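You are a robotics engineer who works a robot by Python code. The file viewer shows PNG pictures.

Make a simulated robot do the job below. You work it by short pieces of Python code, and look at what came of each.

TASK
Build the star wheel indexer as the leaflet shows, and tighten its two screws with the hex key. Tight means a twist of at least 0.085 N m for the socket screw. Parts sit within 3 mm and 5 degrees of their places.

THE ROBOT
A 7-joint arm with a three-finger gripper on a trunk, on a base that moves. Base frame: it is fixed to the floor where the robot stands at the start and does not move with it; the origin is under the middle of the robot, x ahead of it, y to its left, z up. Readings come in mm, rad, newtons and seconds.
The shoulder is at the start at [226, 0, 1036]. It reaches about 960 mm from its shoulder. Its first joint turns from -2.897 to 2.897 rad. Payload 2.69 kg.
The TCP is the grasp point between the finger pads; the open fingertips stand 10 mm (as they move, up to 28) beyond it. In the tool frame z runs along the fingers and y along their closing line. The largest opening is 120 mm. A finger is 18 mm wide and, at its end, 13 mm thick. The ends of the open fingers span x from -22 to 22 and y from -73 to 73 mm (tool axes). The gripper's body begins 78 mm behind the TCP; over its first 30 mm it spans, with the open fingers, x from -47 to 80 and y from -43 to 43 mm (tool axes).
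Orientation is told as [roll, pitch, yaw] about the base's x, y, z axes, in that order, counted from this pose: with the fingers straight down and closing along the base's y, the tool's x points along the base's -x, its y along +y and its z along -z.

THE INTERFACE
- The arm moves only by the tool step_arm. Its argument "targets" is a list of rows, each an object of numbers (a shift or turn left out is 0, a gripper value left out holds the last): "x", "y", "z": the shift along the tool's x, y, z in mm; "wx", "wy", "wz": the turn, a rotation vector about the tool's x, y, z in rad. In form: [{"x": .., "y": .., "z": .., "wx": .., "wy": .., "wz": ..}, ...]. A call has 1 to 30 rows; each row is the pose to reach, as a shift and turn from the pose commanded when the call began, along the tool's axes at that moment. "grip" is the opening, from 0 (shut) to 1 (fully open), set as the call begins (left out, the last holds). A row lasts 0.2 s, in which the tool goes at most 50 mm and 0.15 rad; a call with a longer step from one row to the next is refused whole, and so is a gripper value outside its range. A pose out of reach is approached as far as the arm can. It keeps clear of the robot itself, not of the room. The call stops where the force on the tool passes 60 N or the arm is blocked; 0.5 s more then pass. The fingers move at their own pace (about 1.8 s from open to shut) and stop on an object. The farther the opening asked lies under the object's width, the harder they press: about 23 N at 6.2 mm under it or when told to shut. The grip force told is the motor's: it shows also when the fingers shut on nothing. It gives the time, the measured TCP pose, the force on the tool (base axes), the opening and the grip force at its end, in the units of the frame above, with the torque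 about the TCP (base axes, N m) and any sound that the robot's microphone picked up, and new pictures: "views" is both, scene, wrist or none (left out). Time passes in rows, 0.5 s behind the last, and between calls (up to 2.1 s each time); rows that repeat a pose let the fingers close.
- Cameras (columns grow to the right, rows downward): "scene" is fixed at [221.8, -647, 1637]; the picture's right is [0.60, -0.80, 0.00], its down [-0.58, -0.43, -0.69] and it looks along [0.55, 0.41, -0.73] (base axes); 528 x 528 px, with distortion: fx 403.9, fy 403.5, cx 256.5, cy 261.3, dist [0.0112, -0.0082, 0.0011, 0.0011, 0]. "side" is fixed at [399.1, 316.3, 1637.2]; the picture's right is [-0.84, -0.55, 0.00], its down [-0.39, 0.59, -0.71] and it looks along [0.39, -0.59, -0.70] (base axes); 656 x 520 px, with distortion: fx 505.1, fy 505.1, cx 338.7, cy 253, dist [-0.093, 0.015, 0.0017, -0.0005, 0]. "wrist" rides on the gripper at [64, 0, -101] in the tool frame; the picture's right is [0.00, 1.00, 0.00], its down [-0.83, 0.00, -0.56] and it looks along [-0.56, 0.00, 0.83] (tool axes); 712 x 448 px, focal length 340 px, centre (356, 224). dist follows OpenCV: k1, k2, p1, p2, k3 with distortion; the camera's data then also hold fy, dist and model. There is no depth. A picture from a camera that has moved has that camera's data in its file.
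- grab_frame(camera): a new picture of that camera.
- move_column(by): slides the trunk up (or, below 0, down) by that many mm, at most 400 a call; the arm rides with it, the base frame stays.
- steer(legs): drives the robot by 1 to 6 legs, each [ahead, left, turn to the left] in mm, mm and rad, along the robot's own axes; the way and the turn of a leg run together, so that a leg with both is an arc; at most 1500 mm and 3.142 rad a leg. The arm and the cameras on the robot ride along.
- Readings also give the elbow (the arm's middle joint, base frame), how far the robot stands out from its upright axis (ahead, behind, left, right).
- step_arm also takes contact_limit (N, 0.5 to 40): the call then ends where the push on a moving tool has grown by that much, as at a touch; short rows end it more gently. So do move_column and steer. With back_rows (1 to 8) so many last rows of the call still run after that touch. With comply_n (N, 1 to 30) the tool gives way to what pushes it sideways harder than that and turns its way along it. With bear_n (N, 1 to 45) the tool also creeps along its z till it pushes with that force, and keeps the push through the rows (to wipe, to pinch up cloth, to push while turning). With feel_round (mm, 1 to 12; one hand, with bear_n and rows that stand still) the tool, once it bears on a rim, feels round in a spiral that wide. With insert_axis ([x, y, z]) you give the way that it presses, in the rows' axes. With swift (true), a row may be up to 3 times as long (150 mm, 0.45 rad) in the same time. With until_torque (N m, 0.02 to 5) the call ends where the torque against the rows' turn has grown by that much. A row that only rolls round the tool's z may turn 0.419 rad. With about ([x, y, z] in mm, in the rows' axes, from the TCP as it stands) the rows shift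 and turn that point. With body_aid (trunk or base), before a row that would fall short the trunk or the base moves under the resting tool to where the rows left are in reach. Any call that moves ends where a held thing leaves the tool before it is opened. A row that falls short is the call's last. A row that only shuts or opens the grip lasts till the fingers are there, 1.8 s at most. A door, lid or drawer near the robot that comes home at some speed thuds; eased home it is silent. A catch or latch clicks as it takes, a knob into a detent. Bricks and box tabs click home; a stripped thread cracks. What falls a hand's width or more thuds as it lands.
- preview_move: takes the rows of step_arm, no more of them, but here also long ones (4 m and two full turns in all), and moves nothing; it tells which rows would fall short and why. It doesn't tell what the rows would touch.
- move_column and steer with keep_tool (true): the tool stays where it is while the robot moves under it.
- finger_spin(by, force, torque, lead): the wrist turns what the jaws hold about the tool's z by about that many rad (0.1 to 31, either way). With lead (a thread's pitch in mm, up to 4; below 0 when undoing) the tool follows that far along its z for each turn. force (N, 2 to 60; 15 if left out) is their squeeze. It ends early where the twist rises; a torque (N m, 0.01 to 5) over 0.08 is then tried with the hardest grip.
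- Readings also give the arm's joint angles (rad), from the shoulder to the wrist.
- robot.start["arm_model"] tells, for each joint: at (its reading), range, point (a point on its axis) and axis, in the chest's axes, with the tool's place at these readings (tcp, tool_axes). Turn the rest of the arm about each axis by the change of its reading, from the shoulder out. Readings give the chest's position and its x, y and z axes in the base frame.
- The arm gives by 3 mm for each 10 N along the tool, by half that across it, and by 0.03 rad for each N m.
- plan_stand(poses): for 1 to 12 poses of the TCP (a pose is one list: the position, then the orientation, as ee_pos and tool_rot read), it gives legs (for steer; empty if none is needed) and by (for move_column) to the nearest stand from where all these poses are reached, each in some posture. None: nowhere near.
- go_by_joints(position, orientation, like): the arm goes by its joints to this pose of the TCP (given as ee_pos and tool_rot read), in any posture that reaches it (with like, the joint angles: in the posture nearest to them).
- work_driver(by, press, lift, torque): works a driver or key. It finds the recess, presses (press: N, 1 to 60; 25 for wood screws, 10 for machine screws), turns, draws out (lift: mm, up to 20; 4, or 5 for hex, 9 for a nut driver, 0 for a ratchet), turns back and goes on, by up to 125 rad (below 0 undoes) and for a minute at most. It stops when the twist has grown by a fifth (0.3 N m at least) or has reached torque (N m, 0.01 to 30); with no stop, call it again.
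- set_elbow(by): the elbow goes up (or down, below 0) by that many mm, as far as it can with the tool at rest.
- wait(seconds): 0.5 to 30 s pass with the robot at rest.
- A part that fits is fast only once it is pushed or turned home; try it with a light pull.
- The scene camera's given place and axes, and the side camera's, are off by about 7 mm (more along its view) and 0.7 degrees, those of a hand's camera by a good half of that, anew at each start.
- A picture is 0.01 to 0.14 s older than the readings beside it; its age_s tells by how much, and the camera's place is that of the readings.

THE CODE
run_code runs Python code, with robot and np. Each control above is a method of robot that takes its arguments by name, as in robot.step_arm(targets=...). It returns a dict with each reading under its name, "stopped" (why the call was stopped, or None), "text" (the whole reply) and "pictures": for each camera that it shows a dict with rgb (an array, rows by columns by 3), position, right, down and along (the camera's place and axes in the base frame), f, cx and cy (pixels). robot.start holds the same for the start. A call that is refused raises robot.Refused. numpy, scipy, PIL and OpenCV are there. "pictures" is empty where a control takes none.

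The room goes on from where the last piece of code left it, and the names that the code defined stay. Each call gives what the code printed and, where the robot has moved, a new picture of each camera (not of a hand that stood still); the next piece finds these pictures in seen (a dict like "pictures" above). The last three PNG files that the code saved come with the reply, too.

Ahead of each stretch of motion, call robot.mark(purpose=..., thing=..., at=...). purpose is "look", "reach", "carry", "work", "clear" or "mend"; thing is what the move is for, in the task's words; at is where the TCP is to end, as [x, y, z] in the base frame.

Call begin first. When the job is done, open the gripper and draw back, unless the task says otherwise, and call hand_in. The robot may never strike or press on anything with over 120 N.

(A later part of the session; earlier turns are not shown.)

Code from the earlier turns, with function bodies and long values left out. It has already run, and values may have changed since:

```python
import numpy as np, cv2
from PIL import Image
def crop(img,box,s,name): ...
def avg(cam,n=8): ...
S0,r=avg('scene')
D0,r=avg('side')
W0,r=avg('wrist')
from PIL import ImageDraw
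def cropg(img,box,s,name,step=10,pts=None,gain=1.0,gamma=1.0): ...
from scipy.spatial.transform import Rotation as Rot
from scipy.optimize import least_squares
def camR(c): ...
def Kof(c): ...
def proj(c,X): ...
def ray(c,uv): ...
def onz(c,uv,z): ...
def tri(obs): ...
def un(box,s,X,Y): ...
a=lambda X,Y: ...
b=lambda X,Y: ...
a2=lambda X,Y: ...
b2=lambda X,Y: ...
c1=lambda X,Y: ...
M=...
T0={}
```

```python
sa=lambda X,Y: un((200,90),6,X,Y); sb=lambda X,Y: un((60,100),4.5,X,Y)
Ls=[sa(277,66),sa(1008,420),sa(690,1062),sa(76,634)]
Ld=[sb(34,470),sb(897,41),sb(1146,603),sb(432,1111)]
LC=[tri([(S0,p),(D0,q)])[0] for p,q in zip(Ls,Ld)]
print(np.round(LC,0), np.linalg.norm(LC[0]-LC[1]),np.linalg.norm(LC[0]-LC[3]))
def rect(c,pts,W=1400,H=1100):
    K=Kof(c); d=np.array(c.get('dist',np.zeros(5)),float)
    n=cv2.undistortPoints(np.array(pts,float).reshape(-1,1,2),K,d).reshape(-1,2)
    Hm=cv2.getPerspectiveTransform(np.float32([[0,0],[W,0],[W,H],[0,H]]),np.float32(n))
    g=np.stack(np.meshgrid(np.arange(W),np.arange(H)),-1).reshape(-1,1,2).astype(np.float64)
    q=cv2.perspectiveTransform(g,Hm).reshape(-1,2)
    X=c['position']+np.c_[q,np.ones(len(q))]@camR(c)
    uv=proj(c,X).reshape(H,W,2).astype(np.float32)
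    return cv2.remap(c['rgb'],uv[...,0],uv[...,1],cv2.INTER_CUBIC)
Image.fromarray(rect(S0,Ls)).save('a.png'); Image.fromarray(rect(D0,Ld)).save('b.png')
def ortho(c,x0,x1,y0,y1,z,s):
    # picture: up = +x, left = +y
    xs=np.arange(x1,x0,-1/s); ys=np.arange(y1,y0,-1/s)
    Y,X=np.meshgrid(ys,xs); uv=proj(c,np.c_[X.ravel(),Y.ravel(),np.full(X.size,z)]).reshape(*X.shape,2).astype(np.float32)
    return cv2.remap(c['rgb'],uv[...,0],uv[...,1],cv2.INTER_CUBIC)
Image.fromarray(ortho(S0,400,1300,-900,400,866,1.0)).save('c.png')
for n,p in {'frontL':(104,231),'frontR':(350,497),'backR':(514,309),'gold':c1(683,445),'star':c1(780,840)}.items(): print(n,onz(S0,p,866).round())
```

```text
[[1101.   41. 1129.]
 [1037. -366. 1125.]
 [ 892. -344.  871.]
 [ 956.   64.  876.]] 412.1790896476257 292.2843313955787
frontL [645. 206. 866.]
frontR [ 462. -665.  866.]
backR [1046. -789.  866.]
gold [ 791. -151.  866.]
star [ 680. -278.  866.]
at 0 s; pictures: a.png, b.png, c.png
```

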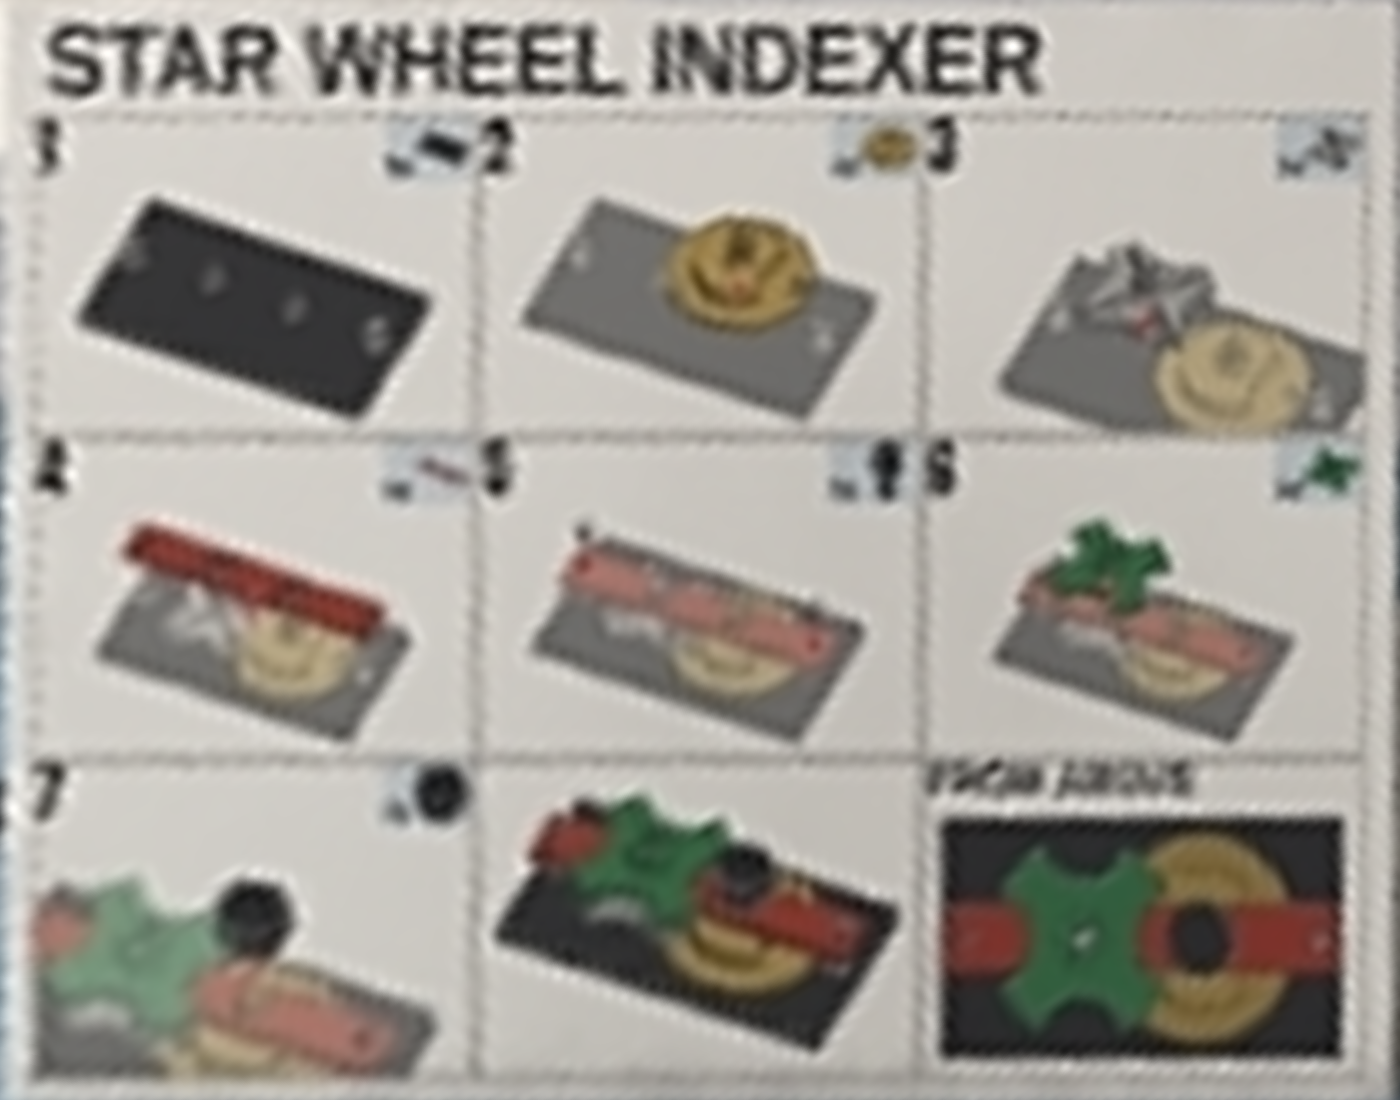

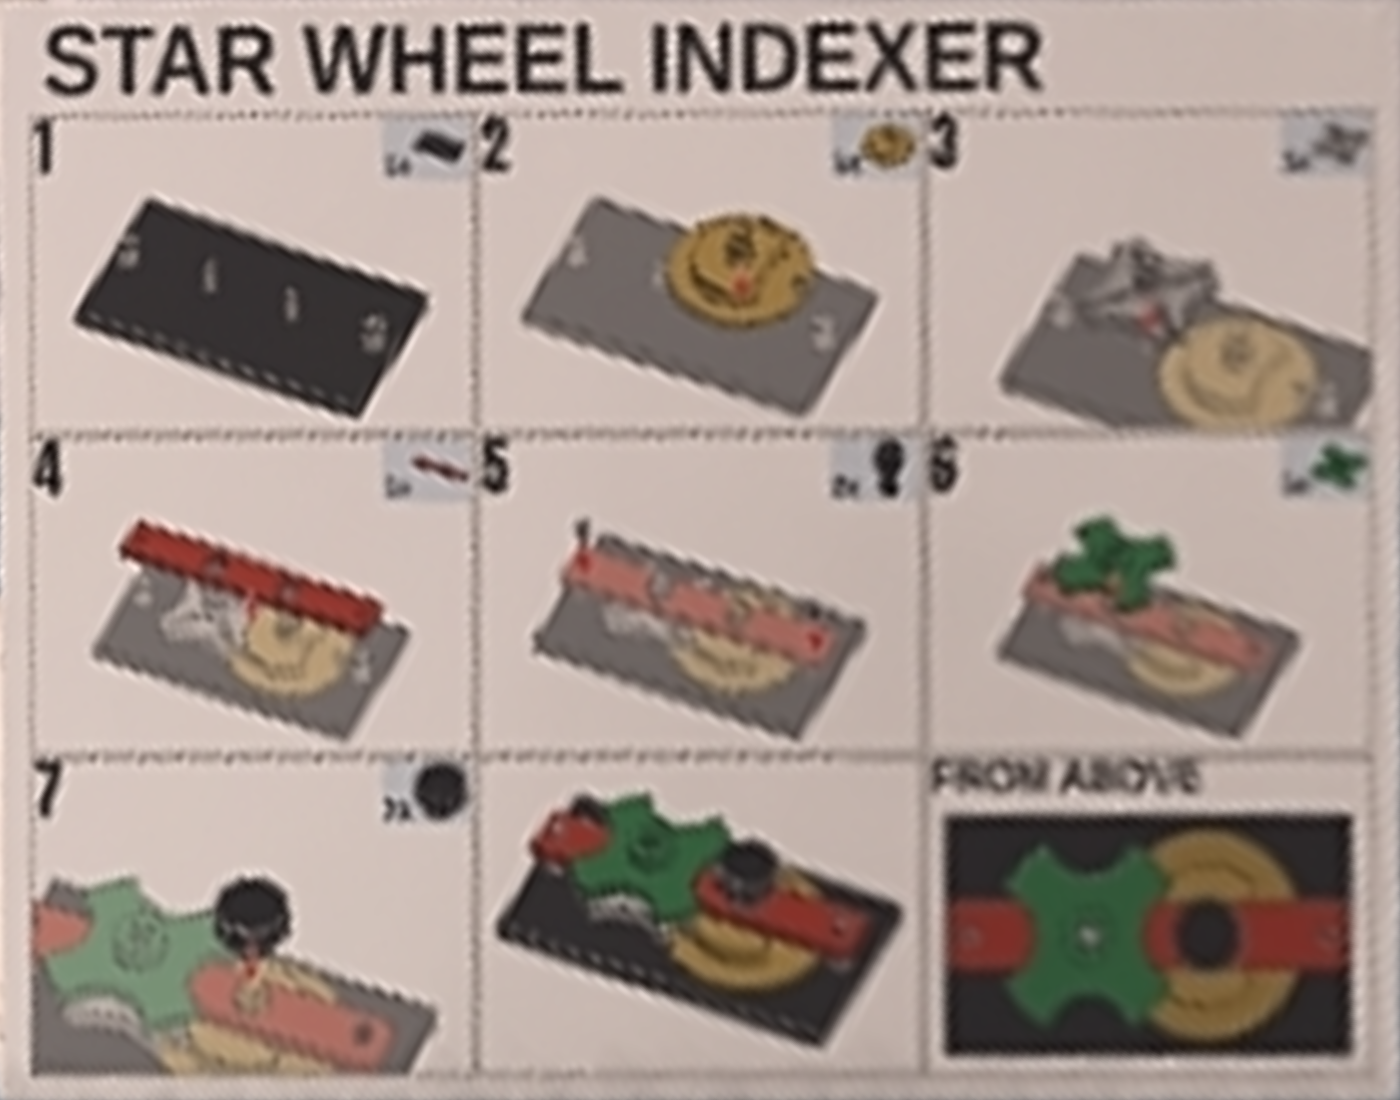

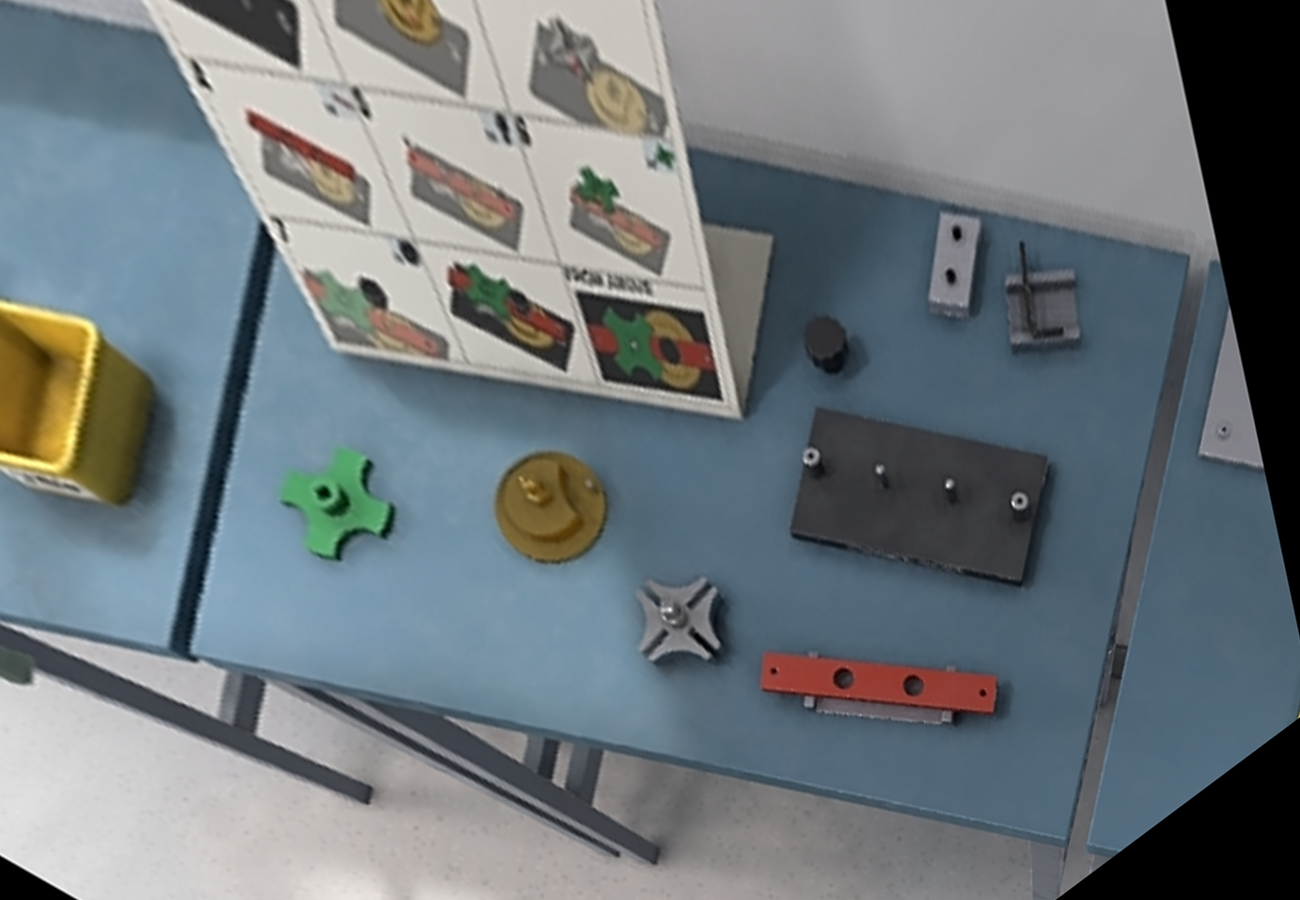

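```python
AM=robot.start['arm_model']; q0=np.array(AM['at']); AX=np.array(AM['axis']); AX/=np.linalg.norm(AX,axis=1)[:,None]; PT=np.array(AM['point']); RNG=np.array(AM['range'])
R0=np.diag([-1.,1,-1])
def fk(q,full=False):
    R=np.eye(3); t=np.zeros(3); pts=[]; axs=[]
    for i in range(7):
        pts.append(R@PT[i]+t); axs.append(R@AX[i])
        Ri=Rot.from_rotvec(AX[i]*(q[i]-q0[i])).as_matrix(); t=t+R@(PT[i]-Ri@PT[i]); R=R@Ri
    p=R@np.array(AM['tcp'])+t; Rt=R@np.array(AM['tool_axes']).T
    return (p,Rt,np.array(pts),np.array(axs)) if full else (p,Rt)
def Rrpy(rpy): return Rot.from_euler('xyz',rpy).as_matrix()@R0
def rpyR(R): return Rot.from_matrix(R@R0.T).as_euler('xyz')
def Ryaw(deg): return Rrpy([0,0,np.radians(deg)])
def ik(p,R,qi,chest,head,ez=None):
    Rc=Rot.from_euler('z',head).as_matrix(); pl=Rc.T@(np.array(p)-chest); Rl=Rc.T@R
    def f(q):
        a,b,pts,_=fk(q,True)
        r=[a-pl,300*Rot.from_matrix(b@Rl.T).as_rotvec(),0.05*(q-qi)]
        if ez is not None: r.append([0.002*(pts[3][2]+chest[2]-ez)])
        return np.concatenate(r)
    s=least_squares(f,np.clip(qi,RNG[:,0]+1e-3,RNG[:,1]-1e-3),bounds=(RNG[:,0],RNG[:,1]))
    a,b,pts,_=fk(s.x,True)
    return s.x,np.linalg.norm(f(s.x)[:6]),Rc@pts[3]+chest
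nU=np.array([0.9786,-0.2056]); nV=np.array([0.2056,0.9786]); HD=np.arctan2(nU[1],nU[0])
def uv2xy(u,v): return nU*(u+588.8)+nV*v
tests={'gold':((791,-151,900),-12),'star':((680,-278,900),-12),'pinR':((800,-554,910),-12),'bridge+':((619,-483,905),84),'bridge-':((619,-483,905),-96),'brplace+':((808,-520,920),78),'brplace-':((808,-520,920),-102),
'scrF':((1062,-559,905),-12),'scrFup':((1062,-559,960),-12),'green':((797,63,900),0),'knob':((950,-431,900),-12),'postR':((787,-621,930),-12)}
for vs in (-200,-280):
    base=uv2xy(-325,vs); chest=np.r_[base+127*nU,1035.5]; print('base',base.round(),vs)
    for k,(p,y) in tests.items():
        q,e,el=ik(p,Ryaw(y),q0,chest,HD,1150); print('  ',k,q.round(2),round(e,1),el.round())
poses=[list(p)+[0,0,np.radians(y)] for k,(p,y) in tests.items() if '+' not in k]
print(robot.plan_stand(poses=poses))
```

```text
base [ 217. -250.] -200
   gold [-1.74  1.88  1.43  2.19 -1.9  -1.5  -0.45] 0.0 [ 486.   44. 1149.]
   star [-1.56  1.62  1.18  2.57 -1.94 -1.74 -1.04] 8.7 [ 548.   47. 1066.]
   pinR [-0.61  1.88  1.48  1.97 -1.89 -1.53 -1.36] 0.0 [ 767. -194. 1150.]
   bridge+ [-1.05  2.16  1.3   2.51 -2.22 -1.18 -3.  ] 50.9 [ 660. -101. 1245.]
   bridge- [-0.76  1.86  1.25  2.54 -2.   -1.5  -0.35] 0.0 [ 747. -145. 1150.]
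   brplace+ [-0.71  1.88  1.44  2.   -1.91 -1.55 -2.88] 0.0 [ 755. -162. 1151.]
   brplace- [-0.71  1.88  1.44  2.   -1.9  -1.56  0.26] 0.0 [ 755. -162. 1149.]
   scrF [-0.21  1.91  1.96  0.86 -2.08 -1.52 -0.57] 0.0 [ 783. -328. 1142.]
   scrFup [-0.19  1.9   1.77  0.76 -1.94 -1.68 -0.55] 0.0 [ 782. -336. 1145.]
   green [-1.89  1.89  1.58  1.74 -1.88 -1.5  -0.05] 0.0 [ 436.   47. 1148.]
   knob [-0.8   1.89  1.61  1.66 -1.89 -1.5  -0.84] 0.0 [ 742. -135. 1149.]
   postR [-0.42  1.88  1.47  1.84 -1.9  -1.58 -1.44] 0.0 [ 780. -260. 1150.]
base [ 201. -328.] -280
   gold [-1.8   1.88  1.49  2.02 -1.89 -1.5  -0.22] 0.0 [ 450.  -32. 1149.]
   star [-1.9   1.86  1.29  2.5  -1.97 -1.49 -0.63] 0.0 [ 416.  -32. 1149.]
   pinR [-0.84  1.88  1.45  2.06 -1.9  -1.53 -1.23] 0.0 [ 719. -202. 1150.]
   bridge+ [-1.22  2.16  1.25  2.57 -2.2  -1.25 -3.  ] 20.5 [ 607. -145. 1246.]
   bridge- [-0.86  1.38  1.06  2.57 -1.95 -2.01 -0.28] 20.2 [ 725. -182.  986.]
   brplace+ [-0.93  1.88  1.42  2.07 -1.91 -1.55 -2.72] 0.0 [ 701. -174. 1151.]
   brplace- [-0.93  1.88  1.42  2.07 -1.91 -1.56  0.42] 0.0 [ 702. -174. 1149.]
   scrF [-0.38  1.91  1.9   0.94 -2.04 -1.52 -0.49] 0.0 [ 767. -350. 1144.]
   scrFup [-0.36  1.9   1.72  0.86 -1.91 -1.67 -0.48] 0.0 [ 767. -356. 1146.]
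   green [-1.81  1.9   1.68  1.45 -1.91 -1.5   0.17] 0.0 [ 448.  -32. 1148.]
   knob [-0.95  1.89  1.61  1.65 -1.89 -1.5  -0.69] 0.0 [ 699. -171. 1149.]
   postR [-0.64  1.88  1.43  1.96 -1.91 -1.58 -1.34] 0.0 [ 747. -262. 1150.]
{'stopped': None, 'text': 'legs: [[300.0, -225.0, 0.0], [0.0, 0.0, -0.524]]\nby: -100.0', 'legs': [[300.0, -225.0, 0.0], [0.0, 0.0, -0.524]], 'by': -100.0, 'pictures': {}}
at 0 s; pictures: scene, wrist, side
```

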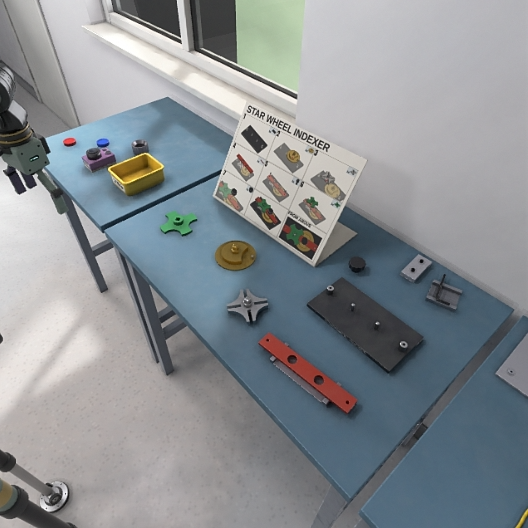

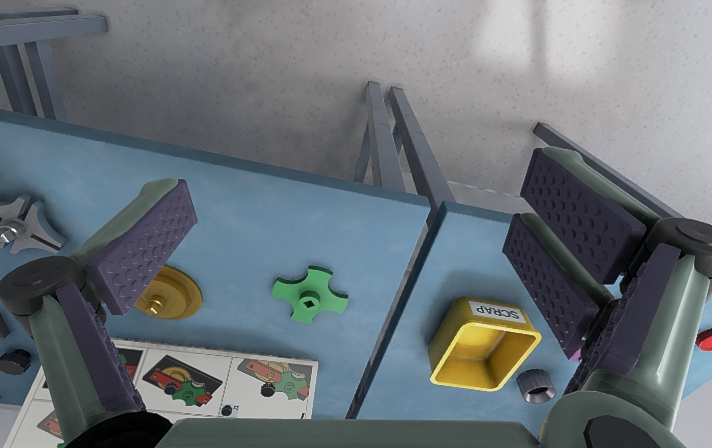

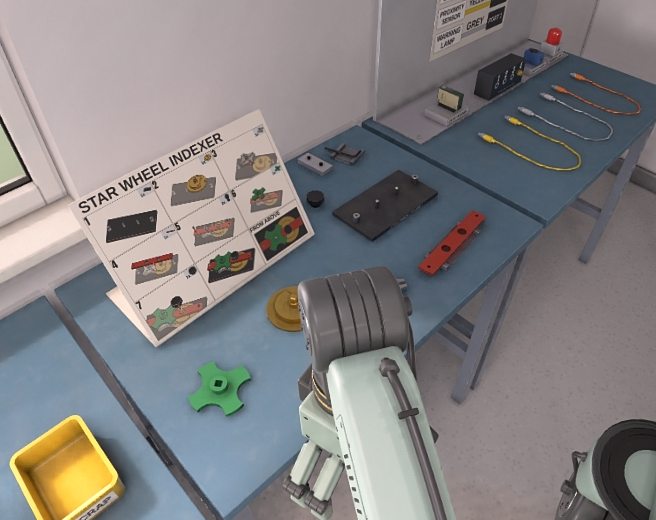

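```python
LOG=[]
def rd(r,show=True):
    global last
    last=r; LOG.append({k:v for k,v in r.items() if k!='pictures'})
    if show: print(r['text'])
    return r
robot.mark(purpose='reach',thing='gold driver wheel',at=[791,-151,900])
r=rd(robot.steer(legs=[[212,-266,-0.207]]))
W1,_=avg('wrist',6); W1['ee']=(np.array(last['ee_pos']),np.array(last['tool_rot']))
print({k:v for k,v in W1.items() if k not in('rgb','f32')})
cropg(W1['rgb'],(0,0,712,448),2,'a.png',step=50)
```

```text
time_s: 2.8
ee_pos: [704.0, -273.5, 1106.8]
tool_rot: [0.0, 0.0, -0.212]
force: [0.1, 0.5, 0.7]
ft_torque: [-0.01, -0.05, -0.01]
width: 119.8
gripper_force: 0.0
joint angles: [-1.573, 1.955, 0.887, 2.03, -2.262, -1.937, -0.731]
elbow: [491.7, -25.8, 1191.6]
trunk travel left (down, up): [-613.0, 0.0]
robot x, y, heading: [174.3, -287.5, -0.217]
stands out: [566.0, 306.0, 402.0, 306.0]
chest position: [297.8, -316.1, 1035.9]
chest axes: [[0.9772, -0.2125, 0.0003], [0.2125, 0.9772, -0.0002], [-0.0003, 0.0002, 1.0]]
{'position': array([ 642.6, -262.3, 1208.5]), 'right': array([ 2.060e-01,  9.785e-01, -9.000e-04]), 'down': array([ 0.813 , -0.1707,  0.5567]), 'along': array([ 0.5446, -0.1154, -0.8308]), 'f': 339.6, 'cx': 356.0, 'cy': 224.0, 'age_s': 0.029, 'ee': (array([ 704. , -273.5, 1106.8]), array([ 0.   ,  0.   , -0.212]))}
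at 3 s; pictures: scene, wrist, side, a.png
```

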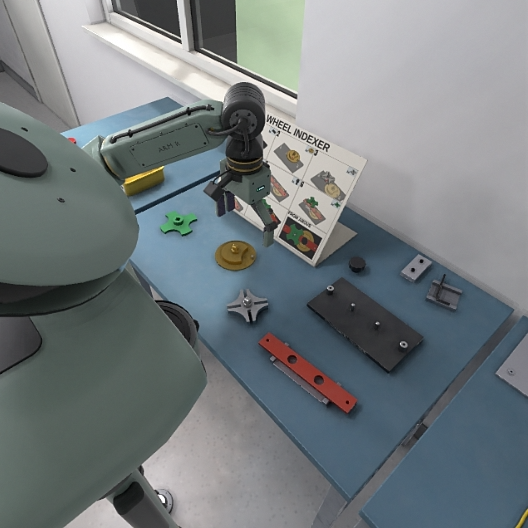

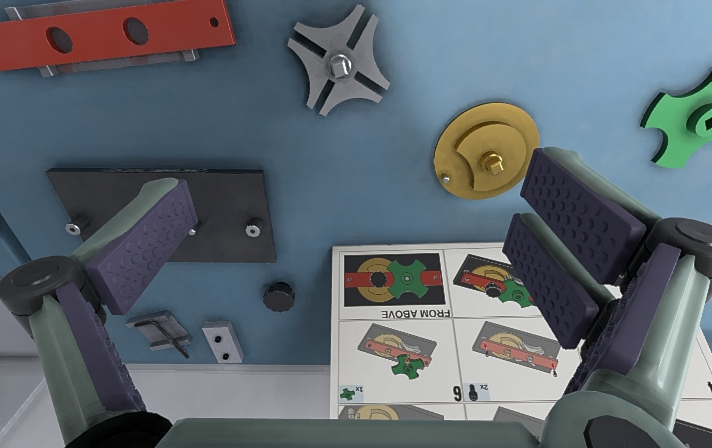

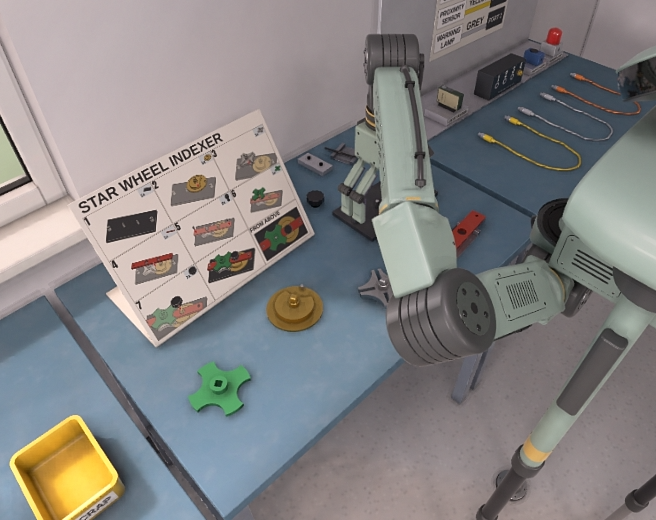

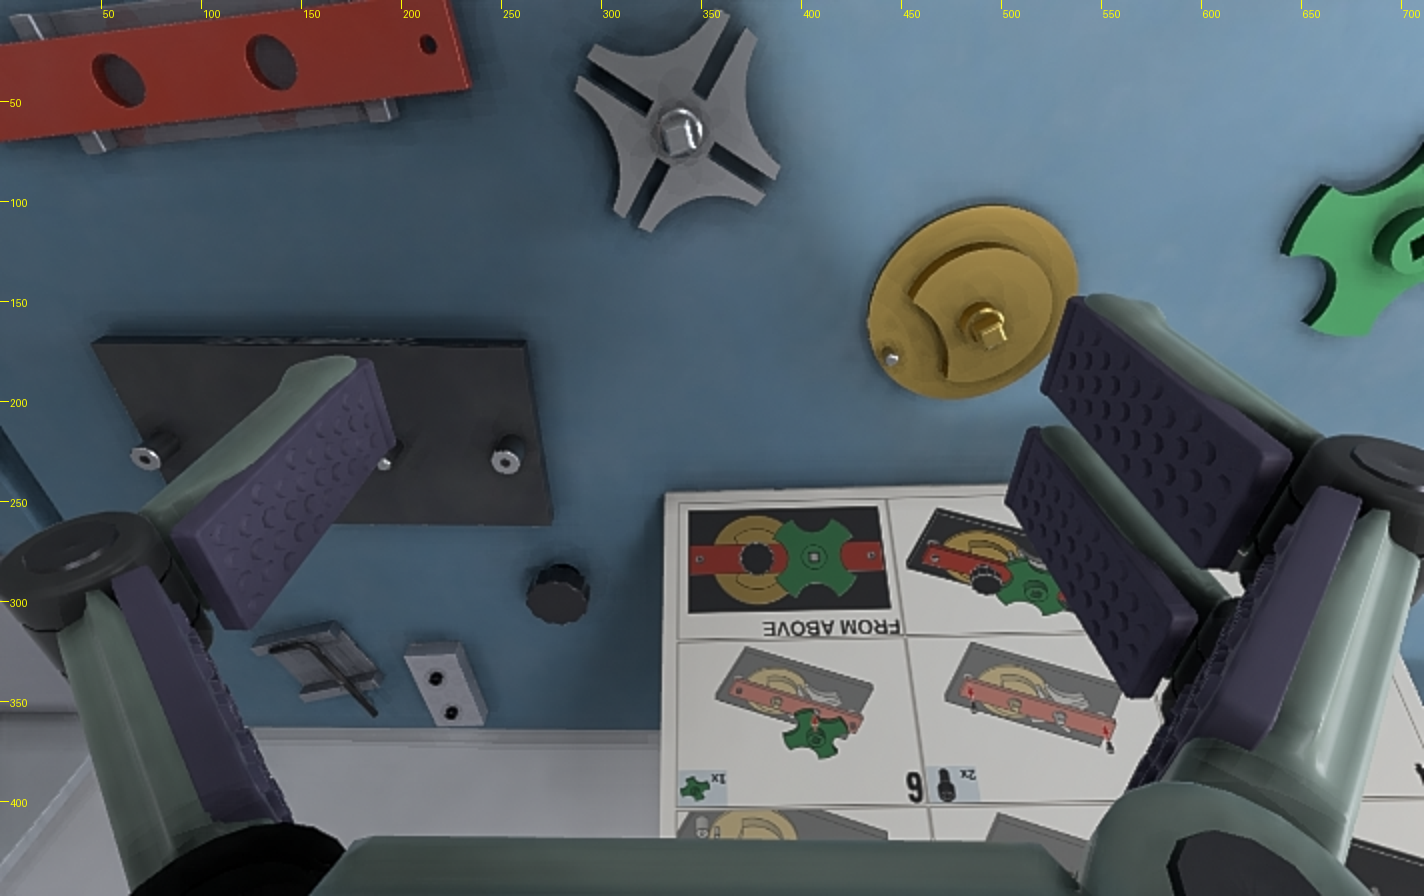

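```python
im=Image.fromarray(W1['rgb']).crop((330,240,580,420)).rotate(180).resize((1500,1080),Image.LANCZOS); im.save('a.png')
cropg(W1['rgb'],(280,0,550,205),5.5,'b.png')
cropg(W1['rgb'],(40,160,310,380),5.5,'c.png',gamma=0.7)
```

```text
at 3 s; pictures: a.png, b.png, c.png
```

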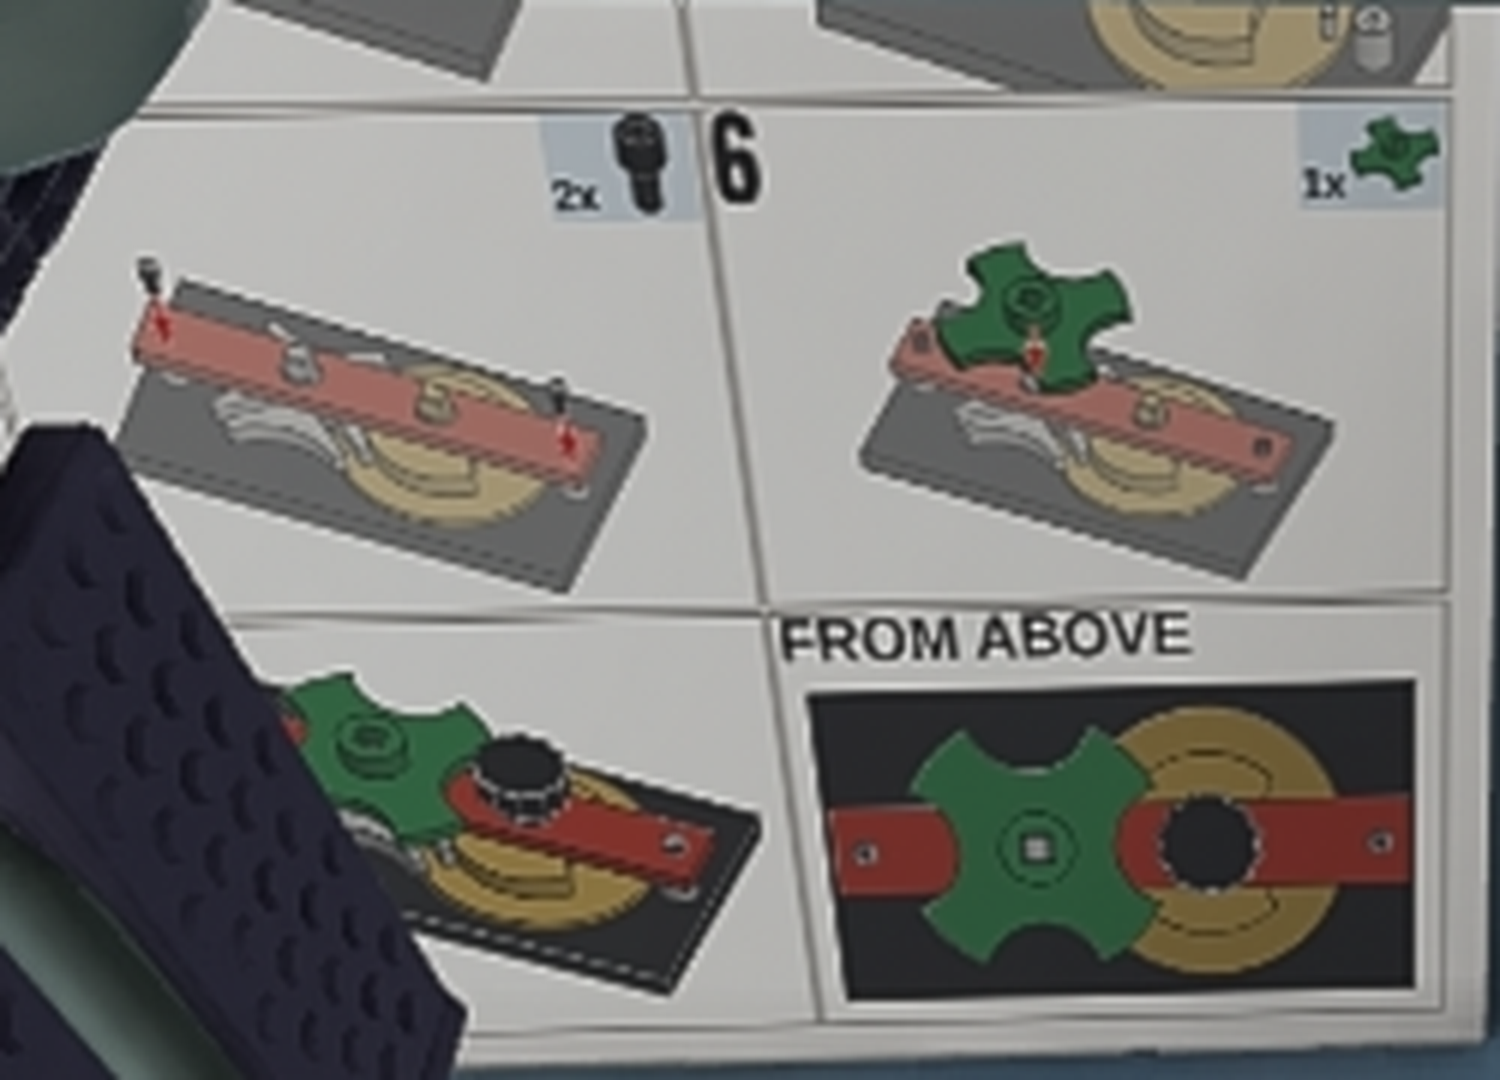

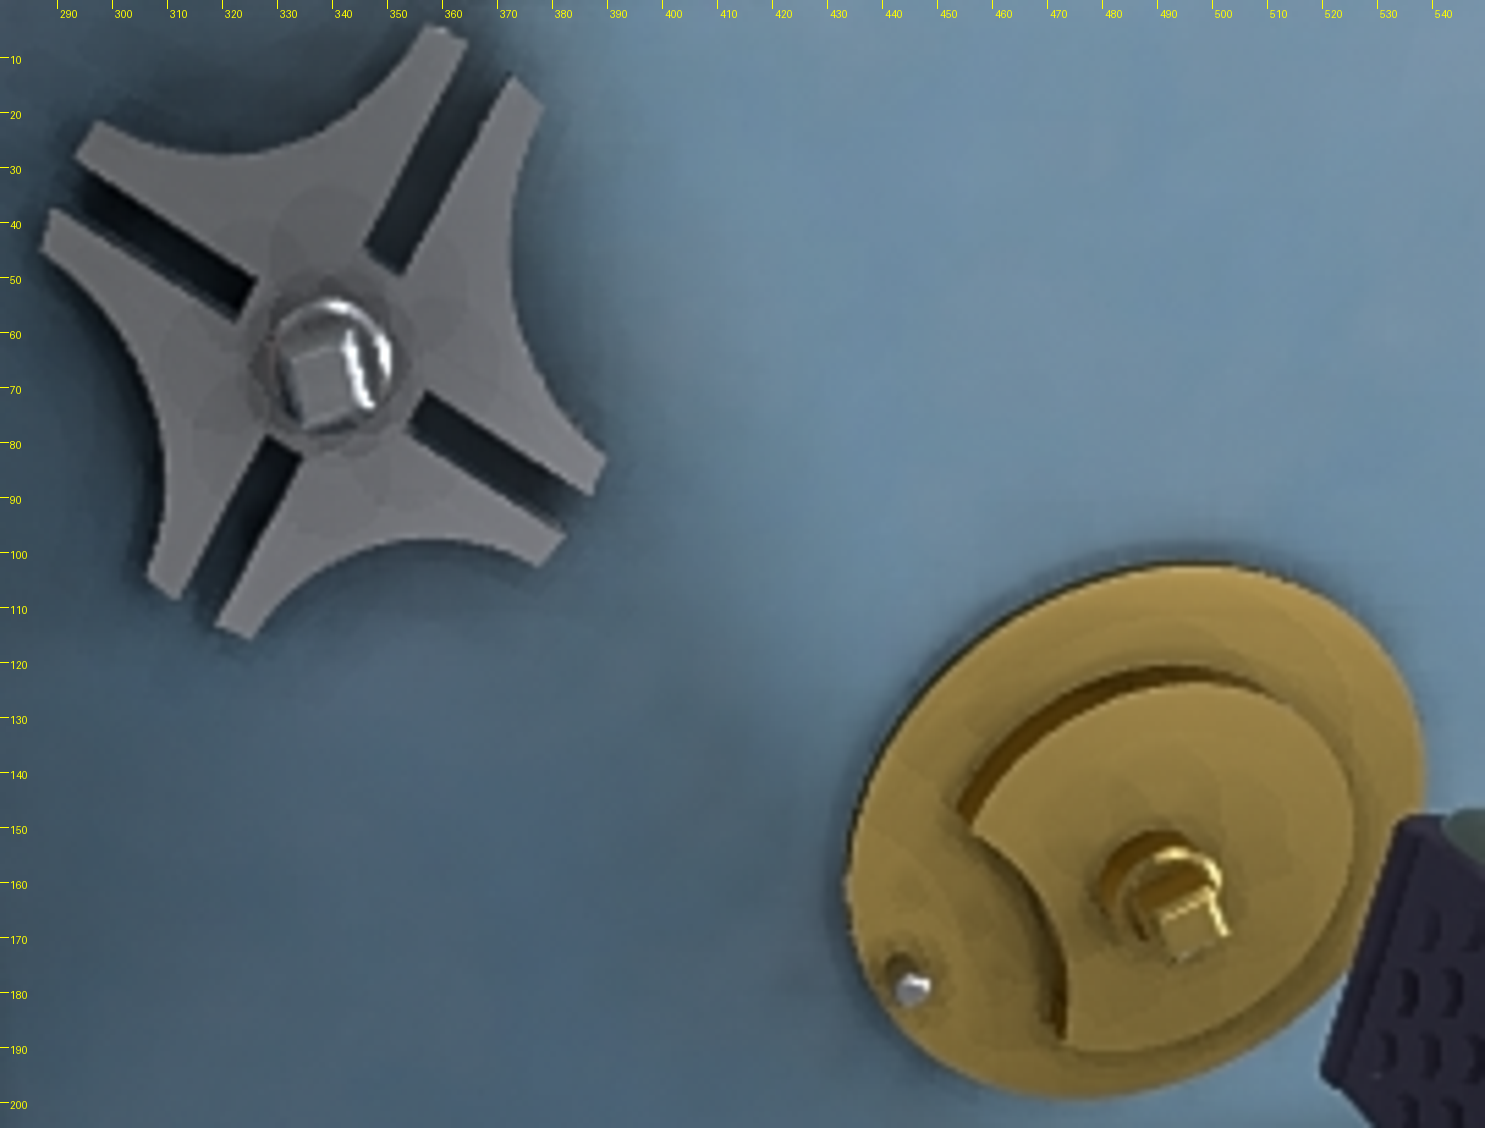

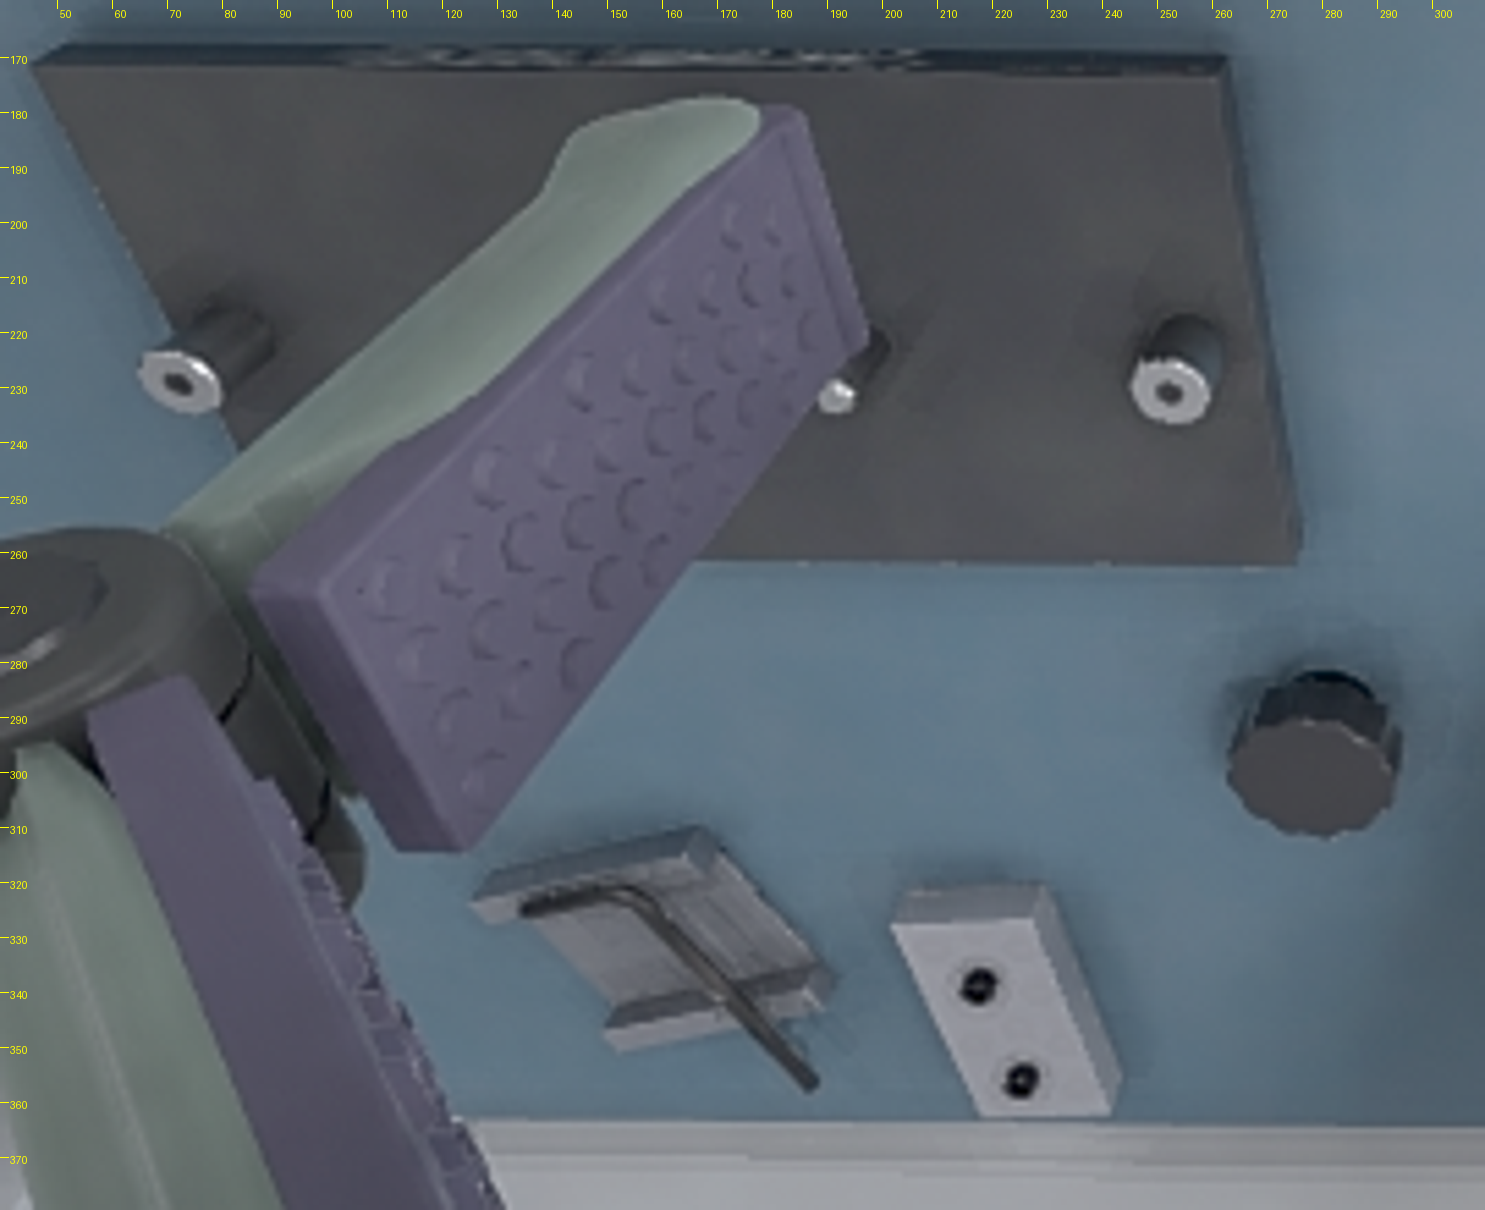

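```python
D1,_=avg('side',6); S1,_=avg('scene',6)
W0['ee']=(np.array(robot.start['ee_pos']),np.array(robot.start['tool_rot']))
for W in (W0,W1):
    Rt=Rrpy(W['ee'][1]); print(Rt.T@(W['position']-W['ee'][0]), (camR(W)@Rt).round(4))
cropg(D1['rgb'],(180,275,330,425),7,'a.png')
cropg(W0['rgb'],(0,180,360,400),4,'b.png',step=20)
cropg(W1['rgb'],(0,0,250,90),6,'c.png')
```

```text
[  62.6020687    -1.93689796 -100.50198715] [[ 3.800e-03  1.000e+00 -6.000e-04]
 [-8.306e-01  2.800e-03 -5.568e-01]
 [-5.568e-01  2.600e-03  8.306e-01]]
[  62.38203329   -1.97025953 -101.7       ] [[ 4.500e-03  1.000e+00  9.000e-04]
 [-8.307e-01  4.200e-03 -5.567e-01]
 [-5.567e-01  1.800e-03  8.307e-01]]
at 3 s; pictures: a.png, b.png, c.png
```

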